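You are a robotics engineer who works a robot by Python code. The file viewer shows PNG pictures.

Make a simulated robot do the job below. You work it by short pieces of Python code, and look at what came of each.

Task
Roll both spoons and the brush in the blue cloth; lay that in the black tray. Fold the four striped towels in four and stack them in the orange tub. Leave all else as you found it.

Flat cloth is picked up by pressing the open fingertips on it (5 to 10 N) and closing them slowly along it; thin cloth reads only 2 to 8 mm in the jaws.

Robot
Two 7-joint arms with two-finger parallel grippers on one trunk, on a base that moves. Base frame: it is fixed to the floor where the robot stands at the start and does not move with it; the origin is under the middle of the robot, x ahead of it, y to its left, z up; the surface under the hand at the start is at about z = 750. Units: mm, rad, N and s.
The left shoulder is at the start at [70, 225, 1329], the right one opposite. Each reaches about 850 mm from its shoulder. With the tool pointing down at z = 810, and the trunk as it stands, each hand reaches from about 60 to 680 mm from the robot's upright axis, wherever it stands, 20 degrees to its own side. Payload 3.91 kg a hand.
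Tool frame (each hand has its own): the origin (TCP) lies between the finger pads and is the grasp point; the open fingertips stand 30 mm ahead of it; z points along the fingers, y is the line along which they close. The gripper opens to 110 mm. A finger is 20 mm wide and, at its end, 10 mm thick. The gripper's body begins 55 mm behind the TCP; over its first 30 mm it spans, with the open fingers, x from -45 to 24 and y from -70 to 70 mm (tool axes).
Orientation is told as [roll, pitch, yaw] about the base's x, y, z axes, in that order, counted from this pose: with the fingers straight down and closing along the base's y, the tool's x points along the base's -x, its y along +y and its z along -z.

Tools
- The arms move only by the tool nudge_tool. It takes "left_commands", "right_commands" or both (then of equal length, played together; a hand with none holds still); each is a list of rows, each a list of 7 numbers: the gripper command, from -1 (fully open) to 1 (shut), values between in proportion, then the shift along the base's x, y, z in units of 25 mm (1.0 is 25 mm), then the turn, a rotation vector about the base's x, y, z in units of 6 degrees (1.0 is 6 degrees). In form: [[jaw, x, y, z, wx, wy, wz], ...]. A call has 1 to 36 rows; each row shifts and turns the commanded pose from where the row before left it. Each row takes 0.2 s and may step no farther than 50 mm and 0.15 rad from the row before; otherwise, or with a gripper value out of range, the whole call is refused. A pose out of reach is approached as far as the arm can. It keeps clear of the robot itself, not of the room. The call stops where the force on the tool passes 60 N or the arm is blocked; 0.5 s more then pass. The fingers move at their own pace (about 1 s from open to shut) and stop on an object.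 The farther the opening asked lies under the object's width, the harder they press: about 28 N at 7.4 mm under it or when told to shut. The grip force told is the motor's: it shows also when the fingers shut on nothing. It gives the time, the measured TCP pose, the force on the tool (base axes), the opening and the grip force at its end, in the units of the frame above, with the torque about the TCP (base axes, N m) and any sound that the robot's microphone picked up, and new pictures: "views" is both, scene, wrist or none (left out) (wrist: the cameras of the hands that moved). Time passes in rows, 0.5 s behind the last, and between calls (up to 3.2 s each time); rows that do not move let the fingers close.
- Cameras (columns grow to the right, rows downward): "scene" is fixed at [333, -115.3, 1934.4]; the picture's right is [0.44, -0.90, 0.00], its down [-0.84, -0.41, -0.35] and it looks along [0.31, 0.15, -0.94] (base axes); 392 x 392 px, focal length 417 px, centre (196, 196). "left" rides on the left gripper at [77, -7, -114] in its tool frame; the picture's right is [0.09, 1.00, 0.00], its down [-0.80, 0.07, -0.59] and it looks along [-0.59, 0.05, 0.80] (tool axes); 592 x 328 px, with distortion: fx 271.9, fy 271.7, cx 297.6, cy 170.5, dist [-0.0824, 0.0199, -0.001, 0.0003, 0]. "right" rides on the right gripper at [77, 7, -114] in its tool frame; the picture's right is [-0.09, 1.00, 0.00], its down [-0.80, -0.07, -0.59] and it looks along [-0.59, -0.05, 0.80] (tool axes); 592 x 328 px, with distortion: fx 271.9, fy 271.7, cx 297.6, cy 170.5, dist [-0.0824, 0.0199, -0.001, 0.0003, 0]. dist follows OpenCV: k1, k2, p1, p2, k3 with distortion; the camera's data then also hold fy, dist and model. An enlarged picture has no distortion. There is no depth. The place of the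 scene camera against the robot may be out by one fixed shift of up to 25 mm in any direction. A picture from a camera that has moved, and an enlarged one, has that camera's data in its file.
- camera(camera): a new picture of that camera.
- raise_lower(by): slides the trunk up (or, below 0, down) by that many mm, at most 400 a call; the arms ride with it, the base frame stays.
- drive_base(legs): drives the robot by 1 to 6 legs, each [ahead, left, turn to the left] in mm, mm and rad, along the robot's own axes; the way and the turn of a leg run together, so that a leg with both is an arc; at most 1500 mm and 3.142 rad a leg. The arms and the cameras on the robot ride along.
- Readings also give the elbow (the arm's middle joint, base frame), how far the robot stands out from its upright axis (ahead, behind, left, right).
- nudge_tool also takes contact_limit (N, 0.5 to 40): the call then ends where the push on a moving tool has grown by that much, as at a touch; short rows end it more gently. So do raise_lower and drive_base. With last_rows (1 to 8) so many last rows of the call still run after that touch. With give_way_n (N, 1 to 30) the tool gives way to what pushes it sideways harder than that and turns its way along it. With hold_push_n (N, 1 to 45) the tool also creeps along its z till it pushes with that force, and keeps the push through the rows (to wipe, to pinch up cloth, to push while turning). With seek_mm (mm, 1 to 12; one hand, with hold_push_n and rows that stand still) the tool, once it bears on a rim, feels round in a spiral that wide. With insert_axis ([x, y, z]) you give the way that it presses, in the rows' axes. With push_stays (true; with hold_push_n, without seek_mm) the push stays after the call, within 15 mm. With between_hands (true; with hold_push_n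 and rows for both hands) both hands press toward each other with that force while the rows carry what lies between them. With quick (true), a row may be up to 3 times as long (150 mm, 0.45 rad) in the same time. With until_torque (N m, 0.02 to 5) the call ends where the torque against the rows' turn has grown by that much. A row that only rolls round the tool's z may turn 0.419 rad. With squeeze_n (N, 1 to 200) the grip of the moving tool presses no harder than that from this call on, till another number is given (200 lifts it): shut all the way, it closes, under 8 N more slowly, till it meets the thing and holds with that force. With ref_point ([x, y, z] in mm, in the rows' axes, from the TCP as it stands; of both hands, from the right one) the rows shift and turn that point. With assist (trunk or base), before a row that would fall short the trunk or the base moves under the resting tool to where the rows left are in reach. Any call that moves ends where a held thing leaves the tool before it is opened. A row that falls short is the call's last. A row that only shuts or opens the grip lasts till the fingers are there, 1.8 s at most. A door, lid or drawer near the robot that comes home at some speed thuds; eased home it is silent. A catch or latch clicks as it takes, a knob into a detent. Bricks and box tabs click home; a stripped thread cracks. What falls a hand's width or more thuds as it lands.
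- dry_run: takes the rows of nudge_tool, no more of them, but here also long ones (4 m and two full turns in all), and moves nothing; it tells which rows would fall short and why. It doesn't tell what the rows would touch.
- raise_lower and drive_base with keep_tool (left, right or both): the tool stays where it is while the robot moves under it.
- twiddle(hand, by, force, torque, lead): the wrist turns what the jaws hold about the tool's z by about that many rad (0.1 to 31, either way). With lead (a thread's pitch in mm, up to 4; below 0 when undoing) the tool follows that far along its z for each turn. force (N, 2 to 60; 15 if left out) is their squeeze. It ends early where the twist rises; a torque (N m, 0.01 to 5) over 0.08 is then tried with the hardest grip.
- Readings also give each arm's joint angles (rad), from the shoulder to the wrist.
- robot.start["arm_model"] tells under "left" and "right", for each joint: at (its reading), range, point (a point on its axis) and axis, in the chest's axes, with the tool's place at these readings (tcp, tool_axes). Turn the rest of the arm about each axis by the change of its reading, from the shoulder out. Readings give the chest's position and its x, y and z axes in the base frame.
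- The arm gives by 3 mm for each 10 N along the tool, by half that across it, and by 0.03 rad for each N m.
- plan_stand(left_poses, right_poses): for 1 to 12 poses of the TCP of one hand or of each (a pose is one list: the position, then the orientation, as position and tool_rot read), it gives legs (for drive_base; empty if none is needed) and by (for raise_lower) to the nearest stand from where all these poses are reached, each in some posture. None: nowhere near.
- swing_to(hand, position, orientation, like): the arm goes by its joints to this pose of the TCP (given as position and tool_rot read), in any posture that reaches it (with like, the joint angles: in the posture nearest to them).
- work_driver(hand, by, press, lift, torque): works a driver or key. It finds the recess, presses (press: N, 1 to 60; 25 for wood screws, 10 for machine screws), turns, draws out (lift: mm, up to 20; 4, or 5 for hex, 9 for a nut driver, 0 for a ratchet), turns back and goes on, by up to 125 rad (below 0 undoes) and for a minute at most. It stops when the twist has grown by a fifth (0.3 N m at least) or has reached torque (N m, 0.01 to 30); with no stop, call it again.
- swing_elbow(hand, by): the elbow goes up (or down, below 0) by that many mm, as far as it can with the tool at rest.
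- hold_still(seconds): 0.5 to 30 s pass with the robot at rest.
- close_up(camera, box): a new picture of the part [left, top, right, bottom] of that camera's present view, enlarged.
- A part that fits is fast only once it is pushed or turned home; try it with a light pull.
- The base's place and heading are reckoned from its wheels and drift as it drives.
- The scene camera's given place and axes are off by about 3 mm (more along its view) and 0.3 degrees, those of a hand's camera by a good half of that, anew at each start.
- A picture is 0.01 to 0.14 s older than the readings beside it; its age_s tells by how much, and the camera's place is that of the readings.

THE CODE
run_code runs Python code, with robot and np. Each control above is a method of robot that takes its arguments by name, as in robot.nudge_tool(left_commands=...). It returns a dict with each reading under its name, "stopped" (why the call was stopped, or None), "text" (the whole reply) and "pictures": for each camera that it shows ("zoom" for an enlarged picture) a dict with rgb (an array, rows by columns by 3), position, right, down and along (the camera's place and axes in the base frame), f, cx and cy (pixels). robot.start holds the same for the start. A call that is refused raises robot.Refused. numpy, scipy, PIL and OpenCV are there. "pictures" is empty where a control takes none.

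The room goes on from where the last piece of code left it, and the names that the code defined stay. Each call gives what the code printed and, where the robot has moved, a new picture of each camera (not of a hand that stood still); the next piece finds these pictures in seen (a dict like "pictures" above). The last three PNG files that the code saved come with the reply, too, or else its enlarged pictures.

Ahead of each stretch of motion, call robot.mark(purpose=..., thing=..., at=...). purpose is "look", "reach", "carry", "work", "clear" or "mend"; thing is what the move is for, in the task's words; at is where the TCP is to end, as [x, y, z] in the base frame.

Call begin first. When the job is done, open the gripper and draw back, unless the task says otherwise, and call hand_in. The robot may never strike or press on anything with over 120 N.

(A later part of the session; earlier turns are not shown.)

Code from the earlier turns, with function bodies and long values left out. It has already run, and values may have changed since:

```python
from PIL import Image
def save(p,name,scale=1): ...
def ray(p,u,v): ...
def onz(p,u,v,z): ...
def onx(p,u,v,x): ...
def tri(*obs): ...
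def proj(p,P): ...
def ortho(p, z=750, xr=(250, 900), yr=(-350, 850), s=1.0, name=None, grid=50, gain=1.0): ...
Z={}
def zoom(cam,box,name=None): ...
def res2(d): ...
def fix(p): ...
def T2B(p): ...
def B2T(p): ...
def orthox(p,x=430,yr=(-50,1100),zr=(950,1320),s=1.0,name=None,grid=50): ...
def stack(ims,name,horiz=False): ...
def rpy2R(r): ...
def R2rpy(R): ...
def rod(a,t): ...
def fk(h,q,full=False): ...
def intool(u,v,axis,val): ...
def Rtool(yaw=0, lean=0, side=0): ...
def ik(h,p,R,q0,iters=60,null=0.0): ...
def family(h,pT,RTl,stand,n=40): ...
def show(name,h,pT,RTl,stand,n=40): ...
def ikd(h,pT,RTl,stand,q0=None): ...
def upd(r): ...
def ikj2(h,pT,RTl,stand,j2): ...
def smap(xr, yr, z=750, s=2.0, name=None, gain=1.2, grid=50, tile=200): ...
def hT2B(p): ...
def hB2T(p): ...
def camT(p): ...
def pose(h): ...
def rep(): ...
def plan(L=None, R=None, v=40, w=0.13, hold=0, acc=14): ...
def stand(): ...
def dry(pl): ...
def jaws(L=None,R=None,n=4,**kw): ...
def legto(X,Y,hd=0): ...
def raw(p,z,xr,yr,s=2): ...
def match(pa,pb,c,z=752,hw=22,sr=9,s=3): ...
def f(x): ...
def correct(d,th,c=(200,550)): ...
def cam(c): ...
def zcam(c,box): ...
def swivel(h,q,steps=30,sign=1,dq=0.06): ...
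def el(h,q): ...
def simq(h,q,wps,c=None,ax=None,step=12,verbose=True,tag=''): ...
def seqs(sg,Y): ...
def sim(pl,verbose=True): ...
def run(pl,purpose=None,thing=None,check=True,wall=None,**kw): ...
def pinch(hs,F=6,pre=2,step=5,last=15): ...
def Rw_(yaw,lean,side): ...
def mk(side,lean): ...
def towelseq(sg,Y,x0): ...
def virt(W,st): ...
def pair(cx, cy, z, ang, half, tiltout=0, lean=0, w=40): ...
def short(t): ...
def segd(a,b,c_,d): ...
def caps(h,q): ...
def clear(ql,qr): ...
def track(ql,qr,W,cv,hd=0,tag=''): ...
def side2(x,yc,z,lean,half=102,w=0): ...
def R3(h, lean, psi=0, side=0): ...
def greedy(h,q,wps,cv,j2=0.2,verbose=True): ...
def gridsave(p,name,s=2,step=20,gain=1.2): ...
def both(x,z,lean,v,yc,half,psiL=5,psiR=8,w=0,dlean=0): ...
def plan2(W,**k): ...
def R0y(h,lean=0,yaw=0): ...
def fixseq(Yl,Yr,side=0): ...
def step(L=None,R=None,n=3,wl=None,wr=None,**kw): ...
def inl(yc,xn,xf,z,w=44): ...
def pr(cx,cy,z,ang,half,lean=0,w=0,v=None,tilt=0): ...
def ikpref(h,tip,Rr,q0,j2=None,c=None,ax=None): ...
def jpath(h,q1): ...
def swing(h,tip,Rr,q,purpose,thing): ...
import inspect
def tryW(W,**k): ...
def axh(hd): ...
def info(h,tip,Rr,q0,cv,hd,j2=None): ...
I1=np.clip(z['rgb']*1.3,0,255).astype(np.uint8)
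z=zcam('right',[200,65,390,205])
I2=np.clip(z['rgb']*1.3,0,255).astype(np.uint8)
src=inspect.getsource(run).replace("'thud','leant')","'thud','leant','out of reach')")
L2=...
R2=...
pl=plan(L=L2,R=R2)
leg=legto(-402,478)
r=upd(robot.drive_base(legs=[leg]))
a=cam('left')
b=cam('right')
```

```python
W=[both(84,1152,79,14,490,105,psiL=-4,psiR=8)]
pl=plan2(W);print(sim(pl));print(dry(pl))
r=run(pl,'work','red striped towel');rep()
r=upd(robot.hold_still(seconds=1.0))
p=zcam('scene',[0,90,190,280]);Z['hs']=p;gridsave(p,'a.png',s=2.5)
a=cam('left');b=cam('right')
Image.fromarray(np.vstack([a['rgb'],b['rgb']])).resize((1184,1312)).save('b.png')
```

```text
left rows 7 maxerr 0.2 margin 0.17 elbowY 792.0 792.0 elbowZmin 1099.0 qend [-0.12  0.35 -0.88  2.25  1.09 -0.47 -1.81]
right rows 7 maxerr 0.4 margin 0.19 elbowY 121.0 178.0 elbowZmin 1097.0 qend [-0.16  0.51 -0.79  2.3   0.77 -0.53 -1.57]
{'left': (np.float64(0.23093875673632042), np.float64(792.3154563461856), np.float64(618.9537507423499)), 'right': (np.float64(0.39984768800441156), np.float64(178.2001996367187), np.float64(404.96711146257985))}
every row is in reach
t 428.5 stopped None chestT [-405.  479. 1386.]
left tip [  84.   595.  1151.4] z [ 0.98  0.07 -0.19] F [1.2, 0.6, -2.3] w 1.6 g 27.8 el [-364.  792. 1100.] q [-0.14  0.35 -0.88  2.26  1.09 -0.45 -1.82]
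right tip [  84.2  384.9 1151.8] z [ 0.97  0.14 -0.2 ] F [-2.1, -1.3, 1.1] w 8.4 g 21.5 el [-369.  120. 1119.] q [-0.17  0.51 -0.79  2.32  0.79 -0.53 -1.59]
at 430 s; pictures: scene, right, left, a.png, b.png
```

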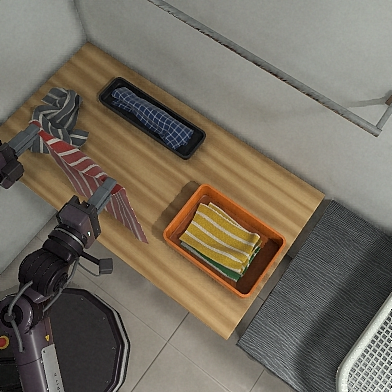

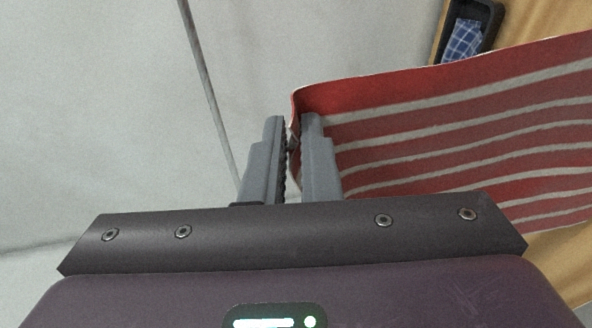

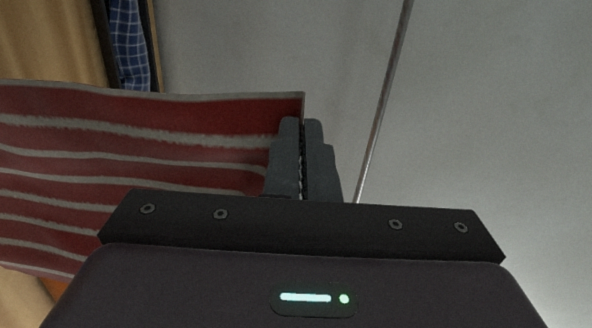

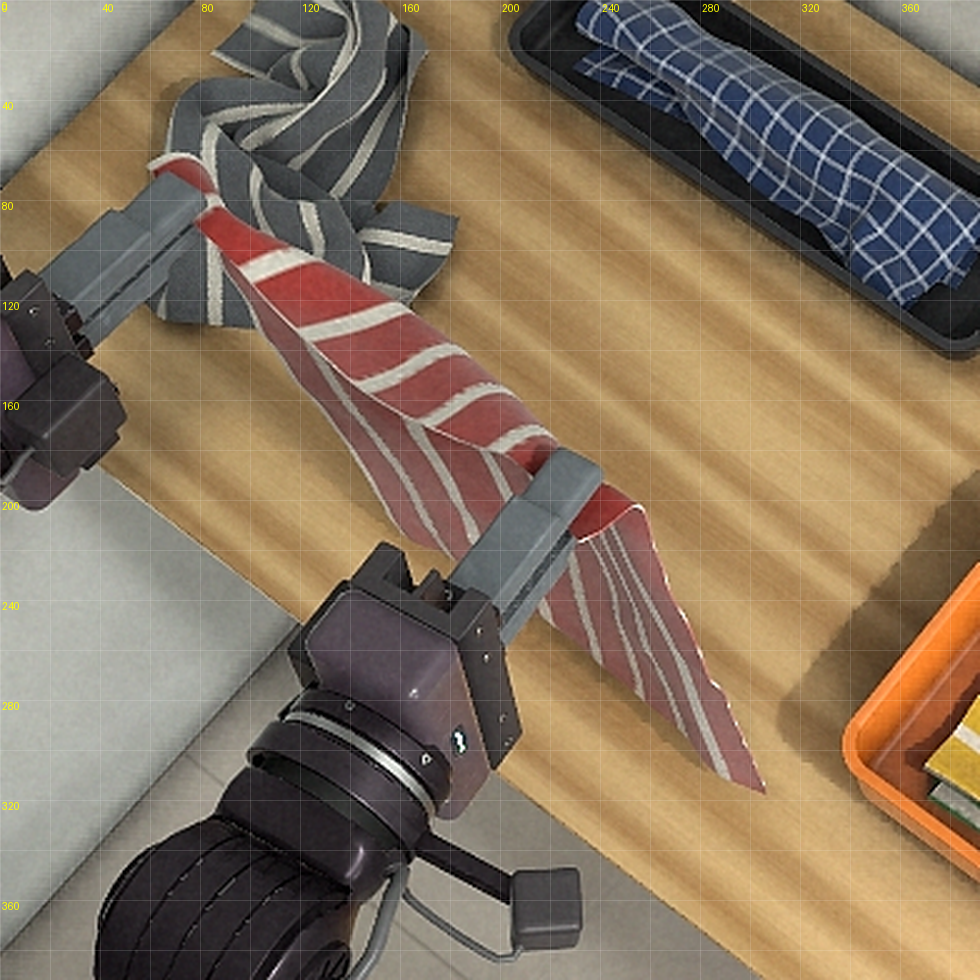

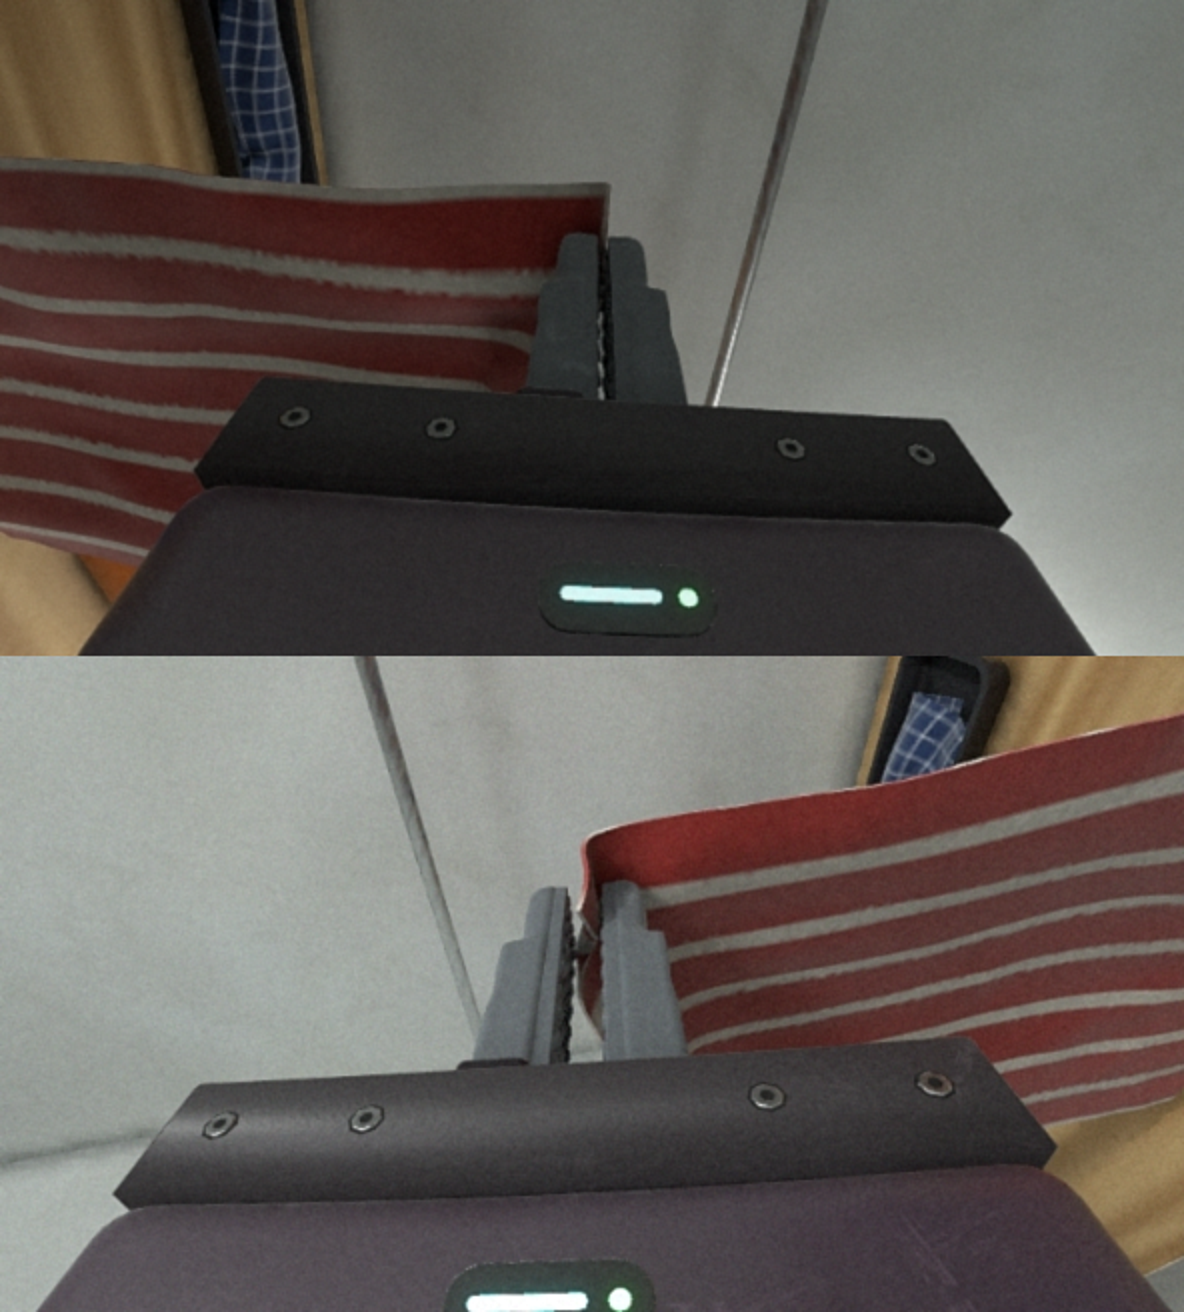

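```python
p=Z['hs']
for z in (760,775,790):print(onz(p,306,317,z))
for h in('left','right'):
    t,Rr_=pose(h);print(h,[proj(p,(t+Rr_@np.array([sx,sy,0]))[None])[0].round(1) for sx in(-10,10) for sy in (-11,11)])
ims=[]
for i in range(4):
    q=zcam('scene',[0,90,190,280]);ims.append(q['rgb'])
Image.fromarray(np.vstack([np.hstack(ims[:2]),np.hstack(ims[2:])])).save('a.png')
gridsave(q,'b.png',s=2.5)
```

```text
[ 76.10380921 334.00359487 760.        ]
[ 74.19777247 330.37807439 775.        ]
[ 72.29173573 326.75255391 790.        ]
left [array([84.7, 83.2]), array([80. , 69.7]), array([70.1, 74.1]), array([65. , 60.4])]
right [array([219. , 173.6]), array([221. , 185.7]), array([236.3, 182.8]), array([237.9, 194.7])]
at 430 s; pictures: a.png, b.png
```

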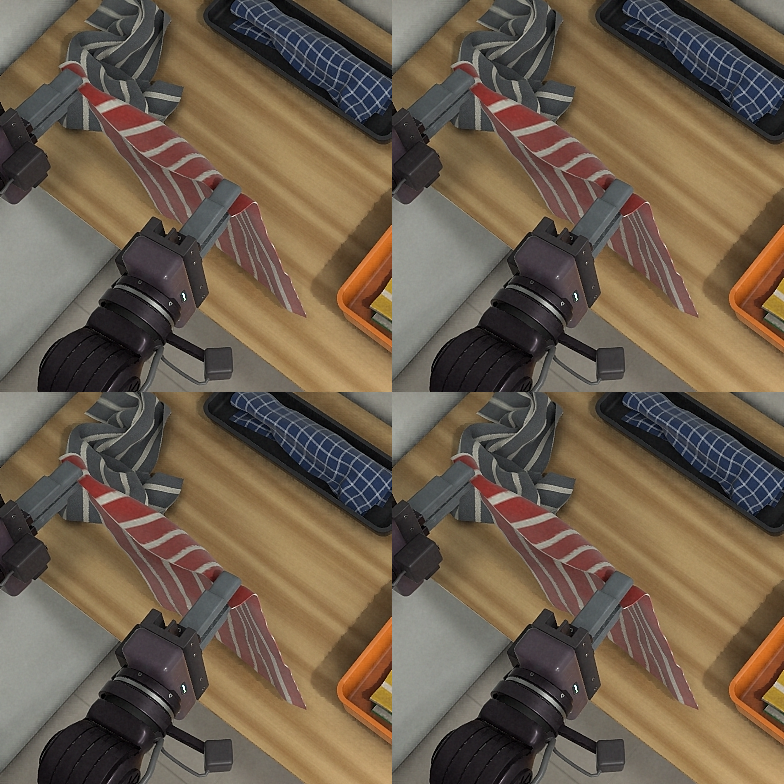

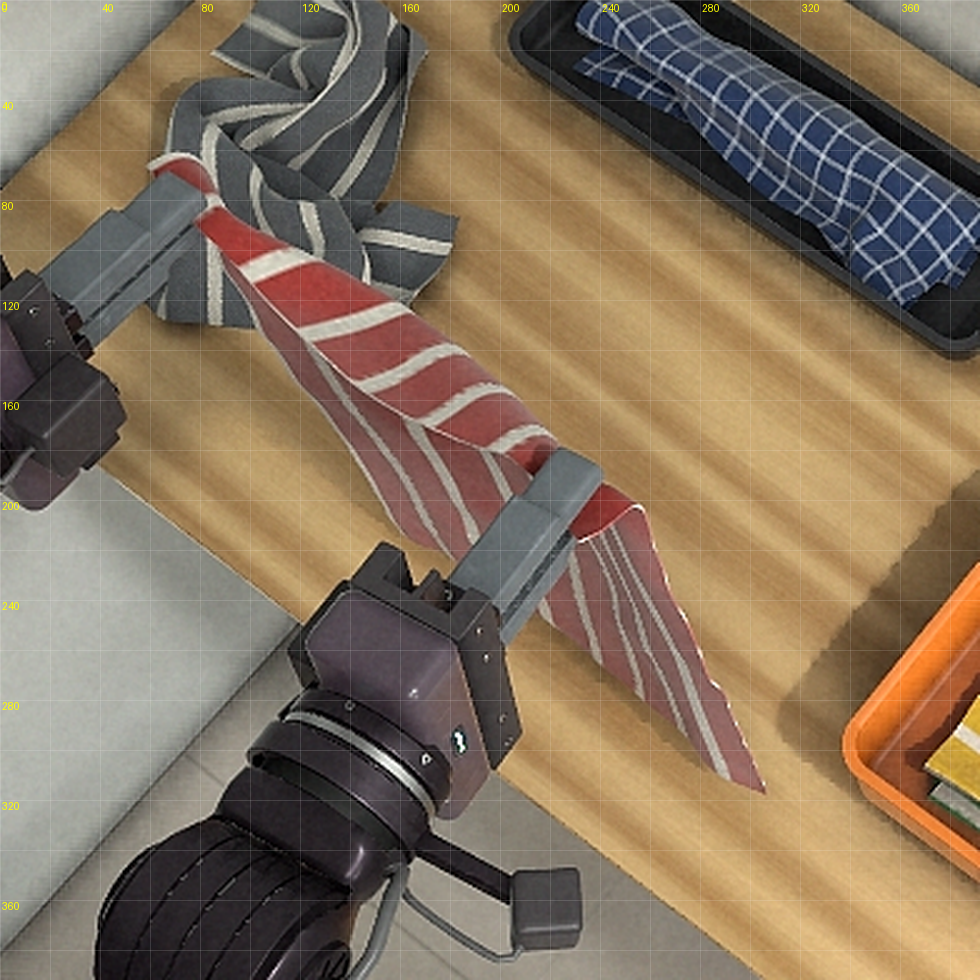

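```python
W=[both(92,1124,76,9,496,105,psiL=-3,psiR=8),both(144,1072,69,18,497,105,psiL=-2,psiR=7),both(282,936,55,22,496,105,psiL=0,psiR=6)]
pl=plan2(W);print(sim(pl));print(dry(pl))
r=run(pl,'work','red striped towel');rep()
smap((20,360),(290,680),z=752,s=2.4,name='a.png',grid=20)
a=cam('left');b=cam('right')
Image.fromarray(np.vstack([a['rgb'],b['rgb']])).resize((1184,1312)).save('b.png')
IA=ortho(a,z=752,xr=(20,360),yr=(290,680),s=1.8,grid=20,gain=1.5);IB=ortho(b,z=752,xr=(20,360),yr=(290,680),s=1.8,grid=20,gain=1.3)
Image.fromarray(np.hstack([np.array(IA),np.array(IB)])).save('c.png')
```

```text
left rows 17 maxerr 0.4 margin 0.26 elbowY 738.0 805.0 elbowZmin 1100.0 qend [ 0.33  0.15 -0.55  1.25  0.26 -0.62 -1.19]
right rows 17 maxerr 0.3 margin 0.21 elbowY 120.0 221.0 elbowZmin 1102.0 qend [ 0.36  0.15 -0.59  1.23  0.17 -0.6  -1.16]
{'left': (np.float64(0.41539974854454975), np.float64(804.9961038542529), np.float64(617.2681049875976)), 'right': (np.float64(0.3400755265977562), np.float64(221.00852058660985), np.float64(376.88641238113195))}
every row is in reach
t 433.5 stopped None chestT [-402.  480. 1386.]
left tip [281.9 600.  935.7] z [ 0.82 -0.01 -0.58] F [-0.5, 1.6, -1.2] w 1.6 g 28.0 el [-229.  742. 1109.] q [ 0.31  0.16 -0.55  1.29  0.26 -0.64 -1.19]
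right tip [282.3 391.9 935.6] z [ 0.82  0.09 -0.57] F [-1.4, -1.2, 1.3] w 8.0 g 21.3 el [-223.  217. 1112.] q [ 0.35  0.16 -0.6   1.27  0.18 -0.61 -1.16]
at 434 s; pictures: scene, right, left, a.png, b.png, c.png
```

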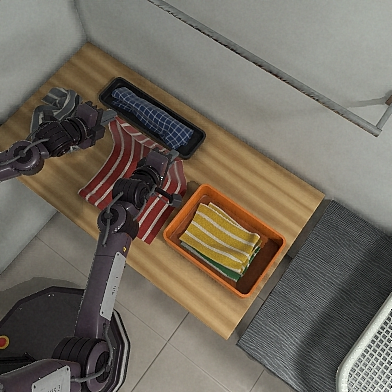

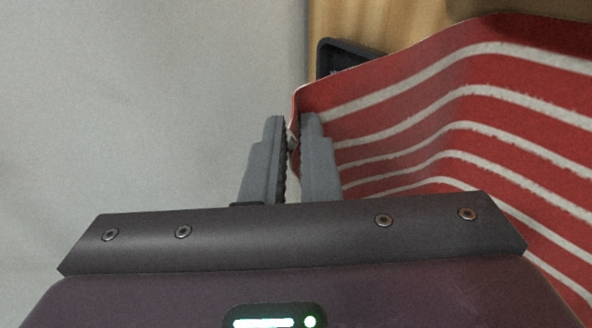

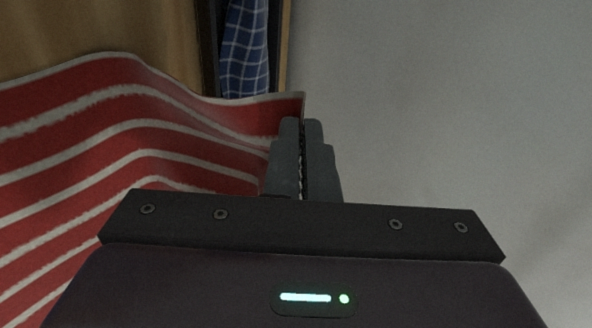

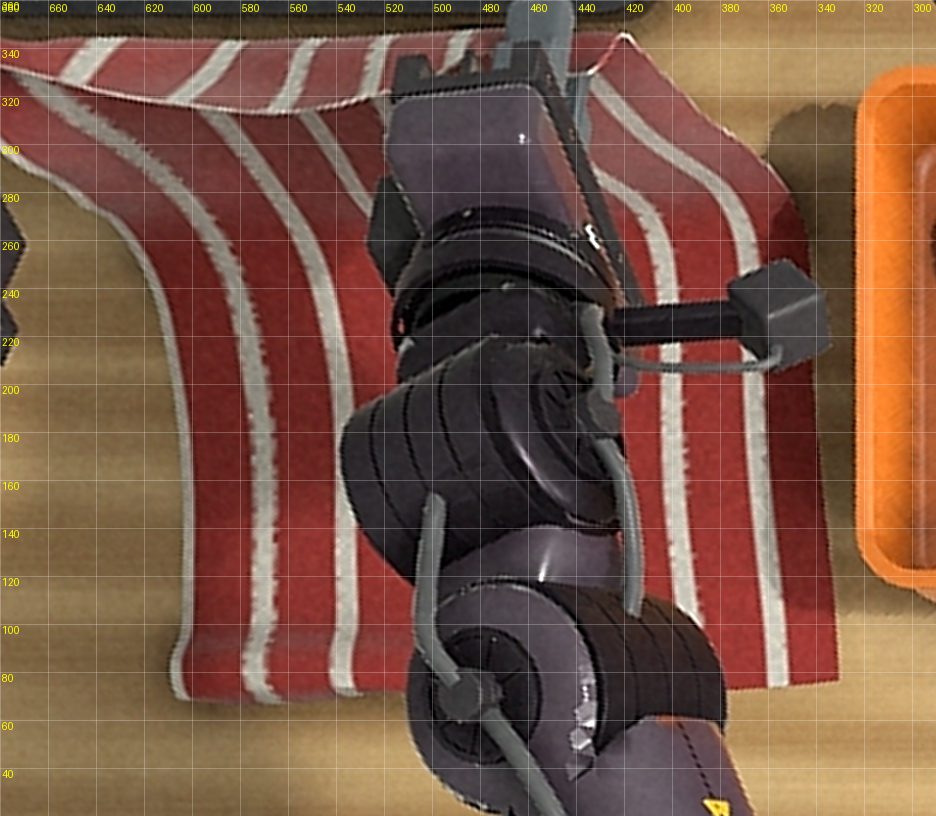

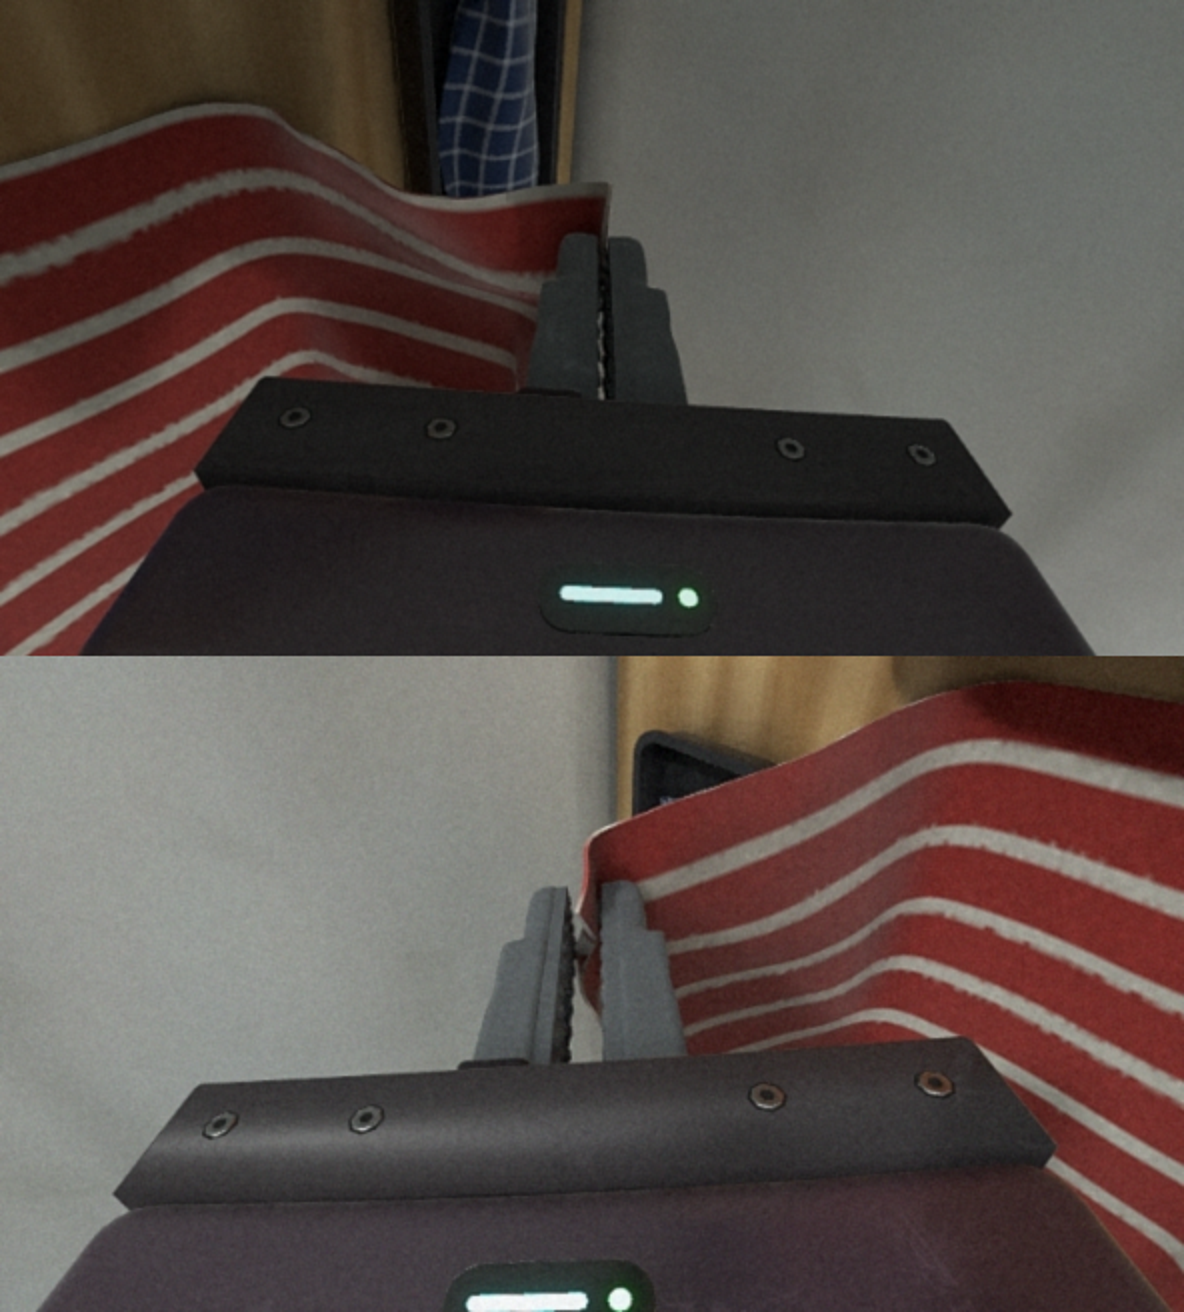

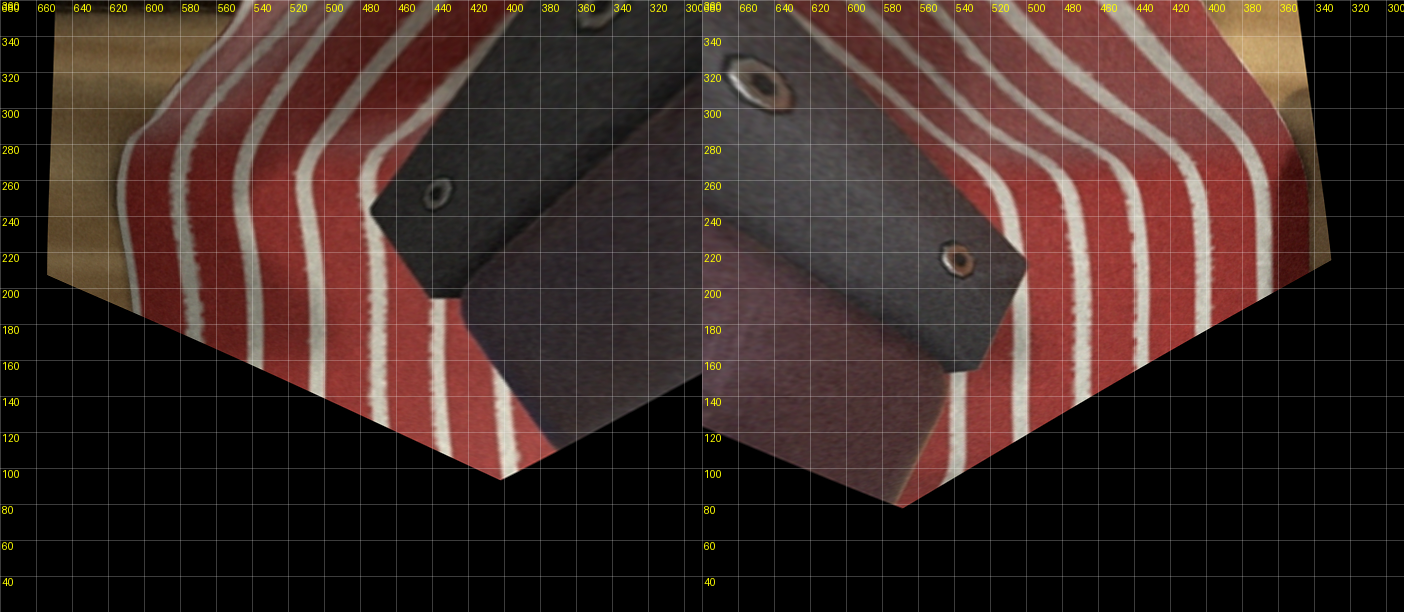

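```python
smap((30,150),(490,640),z=755,s=6,name='a.png',grid=20,gain=1.4)
p=zcam('scene',[70,170,125,225]);Image.fromarray(p['rgb']).resize((900,900),Image.LANCZOS).save('b.png')
```

```text
at 434 s; pictures: a.png, b.png
```

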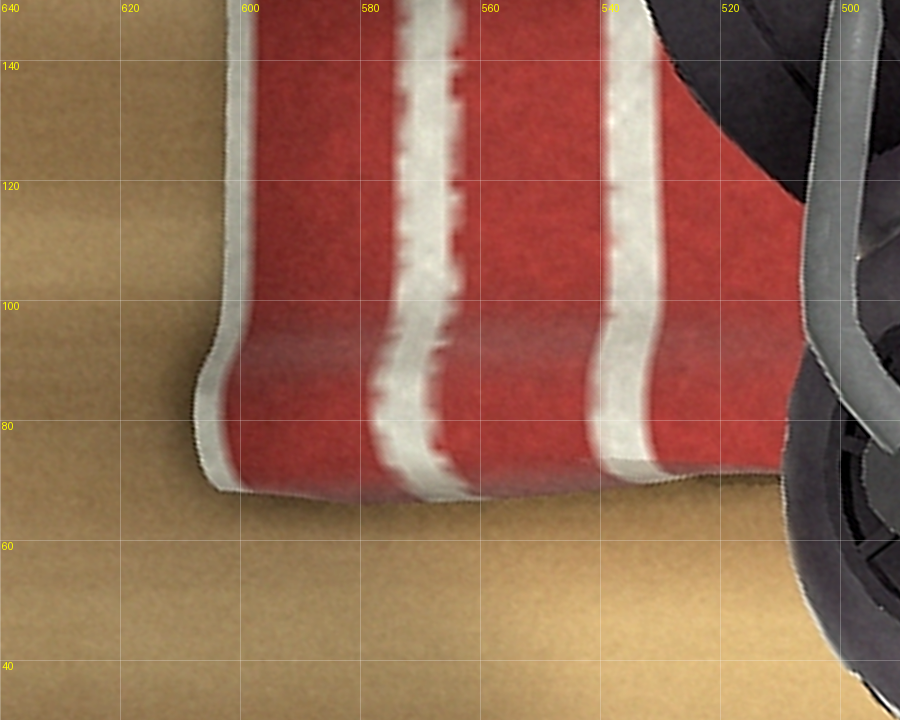

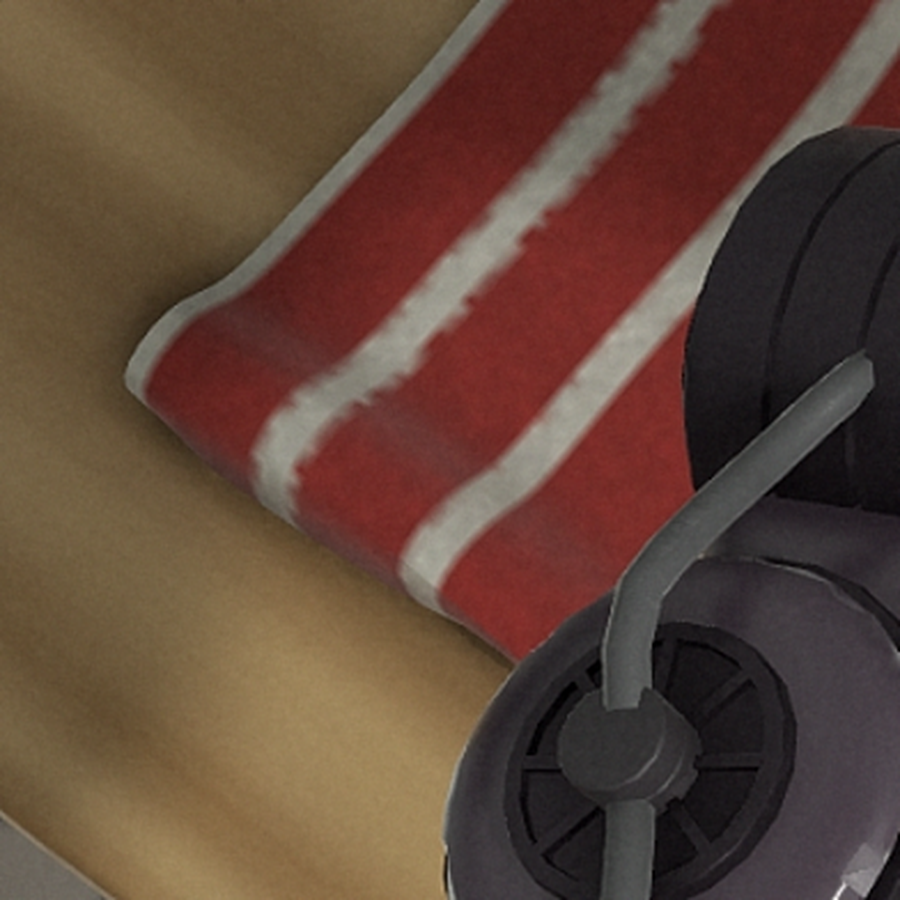

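```python
pl=plan(L=[((362,598,926),R3('left',58,0),0,14)],R=[((342,389,926),R3('right',58,6),0,14)])
print(sim(pl))
r=run(pl,'mend','red striped towel');rep()
smap((20,360),(290,680),z=752,s=2.4,name='a.png',grid=20)
a=cam('left');b=cam('right')
Image.fromarray(np.vstack([a['rgb'],b['rgb']])).resize((1184,1312)).save('b.png')
```

```text
left rows 7 maxerr 0.2 margin 0.42 elbowY 700.0 740.0 elbowZmin 1109.0 qend [ 0.6   0.02 -0.54  0.77  0.21 -0.4  -1.14]
right rows 7 maxerr 0.4 margin 0.46 elbowY 219.0 247.0 elbowZmin 1113.0 qend [ 0.54  0.06 -0.58  0.89  0.14 -0.41 -1.14]
{'left': (np.float64(0.23789095795314386), np.float64(739.8174227677356), np.float64(618.1777793890783)), 'right': (np.float64(0.3579561129070342), np.float64(246.83845044134875), np.float64(377.1500671381061))}
t 435.9 stopped None chestT [-402.  480. 1386.]
left tip [362.1 598.9 926.1] z [ 0.85  0.   -0.53] F [0.6, 2.5, -1.0] w 1.6 g 27.8 el [-158.  704. 1146.] q [ 0.58  0.04 -0.55  0.81  0.22 -0.41 -1.14]
right tip [342.  388.9 925.4] z [ 0.84  0.09 -0.53] F [-3.1, -0.8, 1.4] w 8.0 g 21.3 el [-173.  243. 1136.] q [ 0.53  0.07 -0.59  0.92  0.14 -0.43 -1.13]
at 436 s; pictures: scene, right, left, a.png, b.png
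```

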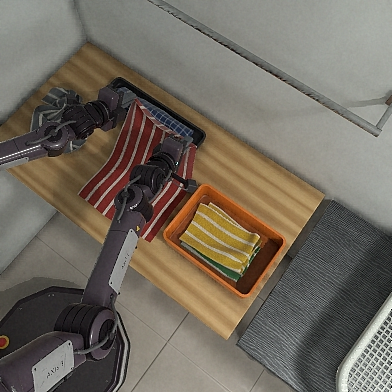

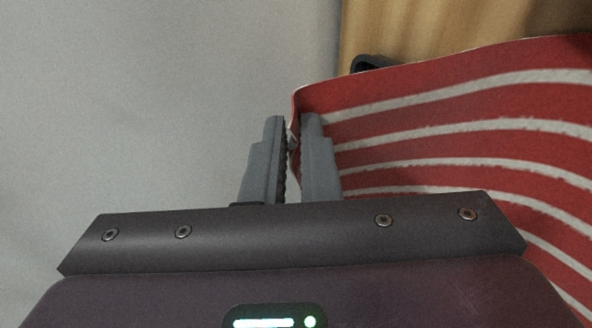

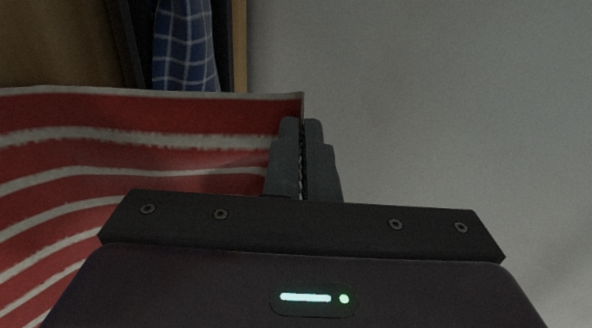

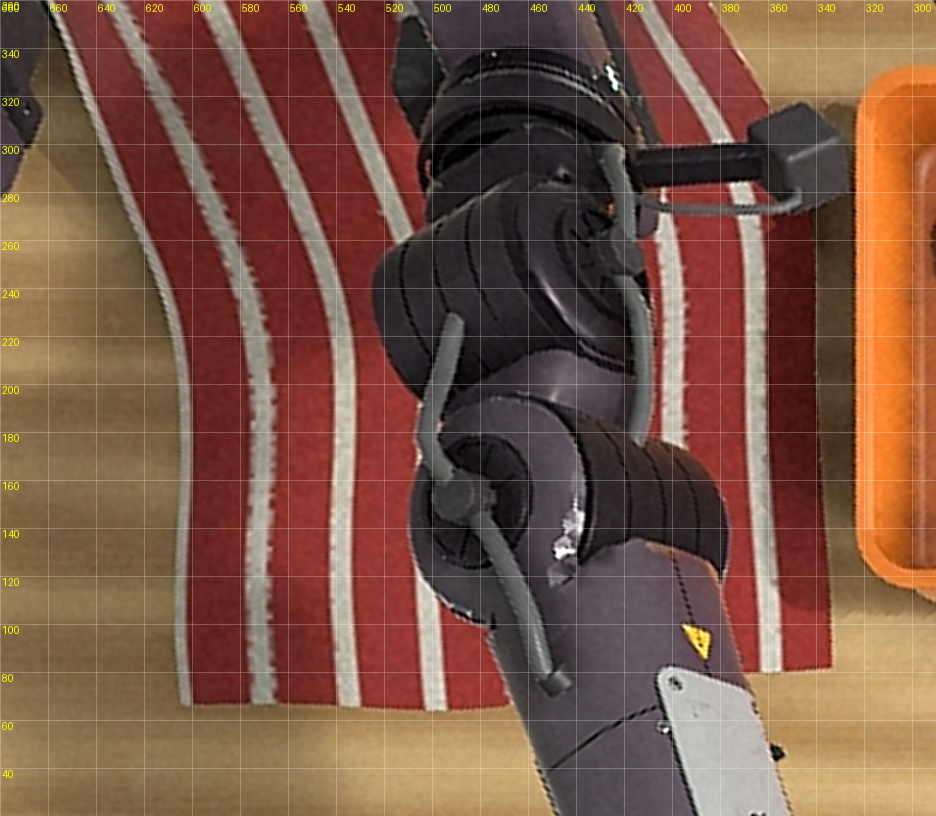

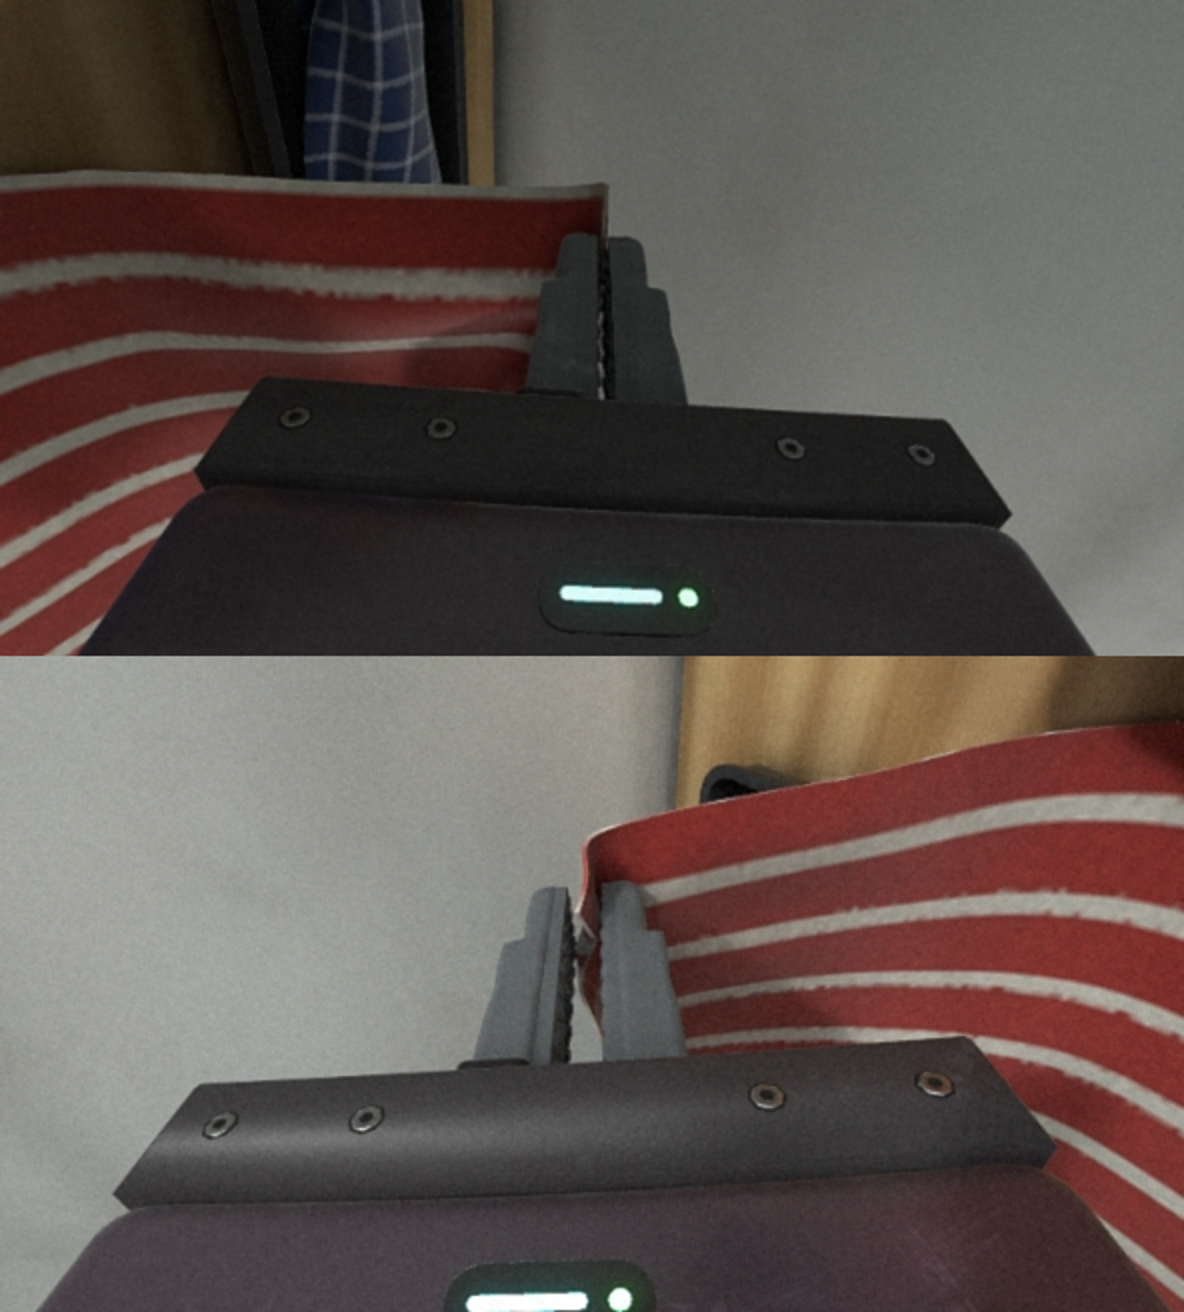

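```python
L=[((290,590,915),R3('left',55,0),0,20),((272,587,903),R3('left',53,0),0,14),((200,581,850),R3('left',44,0),0,20),((135,578,806),R3('left',35,0),0,18)]
Rr=[((298,381,918),R3('right',55,6),0,20),((284,378,908),R3('right',53,6),0,14),((214,371,853),R3('right',44,5),0,20),((151,368,807),R3('right',35,4),0,18)]
pl=plan(L=L,R=Rr);print(sim(pl))
r=run(pl,'work','red striped towel');rep()
smap((20,360),(290,680),z=752,s=2.4,name='a.png',grid=20)
a=cam('left');b=cam('right')
Image.fromarray(np.vstack([a['rgb'],b['rgb']])).resize((1184,1312)).save('b.png')
IA=ortho(a,z=752,xr=(20,360),yr=(290,680),s=1.8,grid=20,gain=1.5);IB=ortho(b,z=752,xr=(20,360),yr=(290,680),s=1.8,grid=20,gain=1.3)
Image.fromarray(np.hstack([np.array(IA),np.array(IB)])).save('c.png')
```

```text
left rows 15 maxerr 0.3 margin 0.43 elbowY 701.0 737.0 elbowZmin 1090.0 qend [ 0.08  0.15 -0.59  1.33  0.26 -0.8  -1.17]
right rows 15 maxerr 0.3 margin 0.47 elbowY 205.0 246.0 elbowZmin 1095.0 qend [ 0.13  0.2  -0.58  1.31  0.1  -0.77 -1.1 ]
{'left': (np.float64(0.3139187169600183), np.float64(737.1101128163723), np.float64(609.6657672064396)), 'right': (np.float64(0.3386061442811563), np.float64(246.29106037988845), np.float64(374.38597477139876))}
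t 439.9 stopped None chestT [-404.  479. 1386.]
left tip [134.5 577.7 806.3] z [ 0.57  0.01 -0.82] F [1.0, 1.2, 0.4] w 1.6 g 27.7 el [-298.  738. 1091.] q [ 0.08  0.15 -0.6   1.34  0.28 -0.8  -1.17]
right tip [150.4 367.5 807.5] z [ 0.57  0.04 -0.82] F [-1.0, -2.4, 1.3] w 8.0 g 20.8 el [-286.  204. 1095.] q [ 0.12  0.21 -0.57  1.32  0.1  -0.77 -1.11]
at 440 s; pictures: scene, right, left, a.png, b.png, c.png
```

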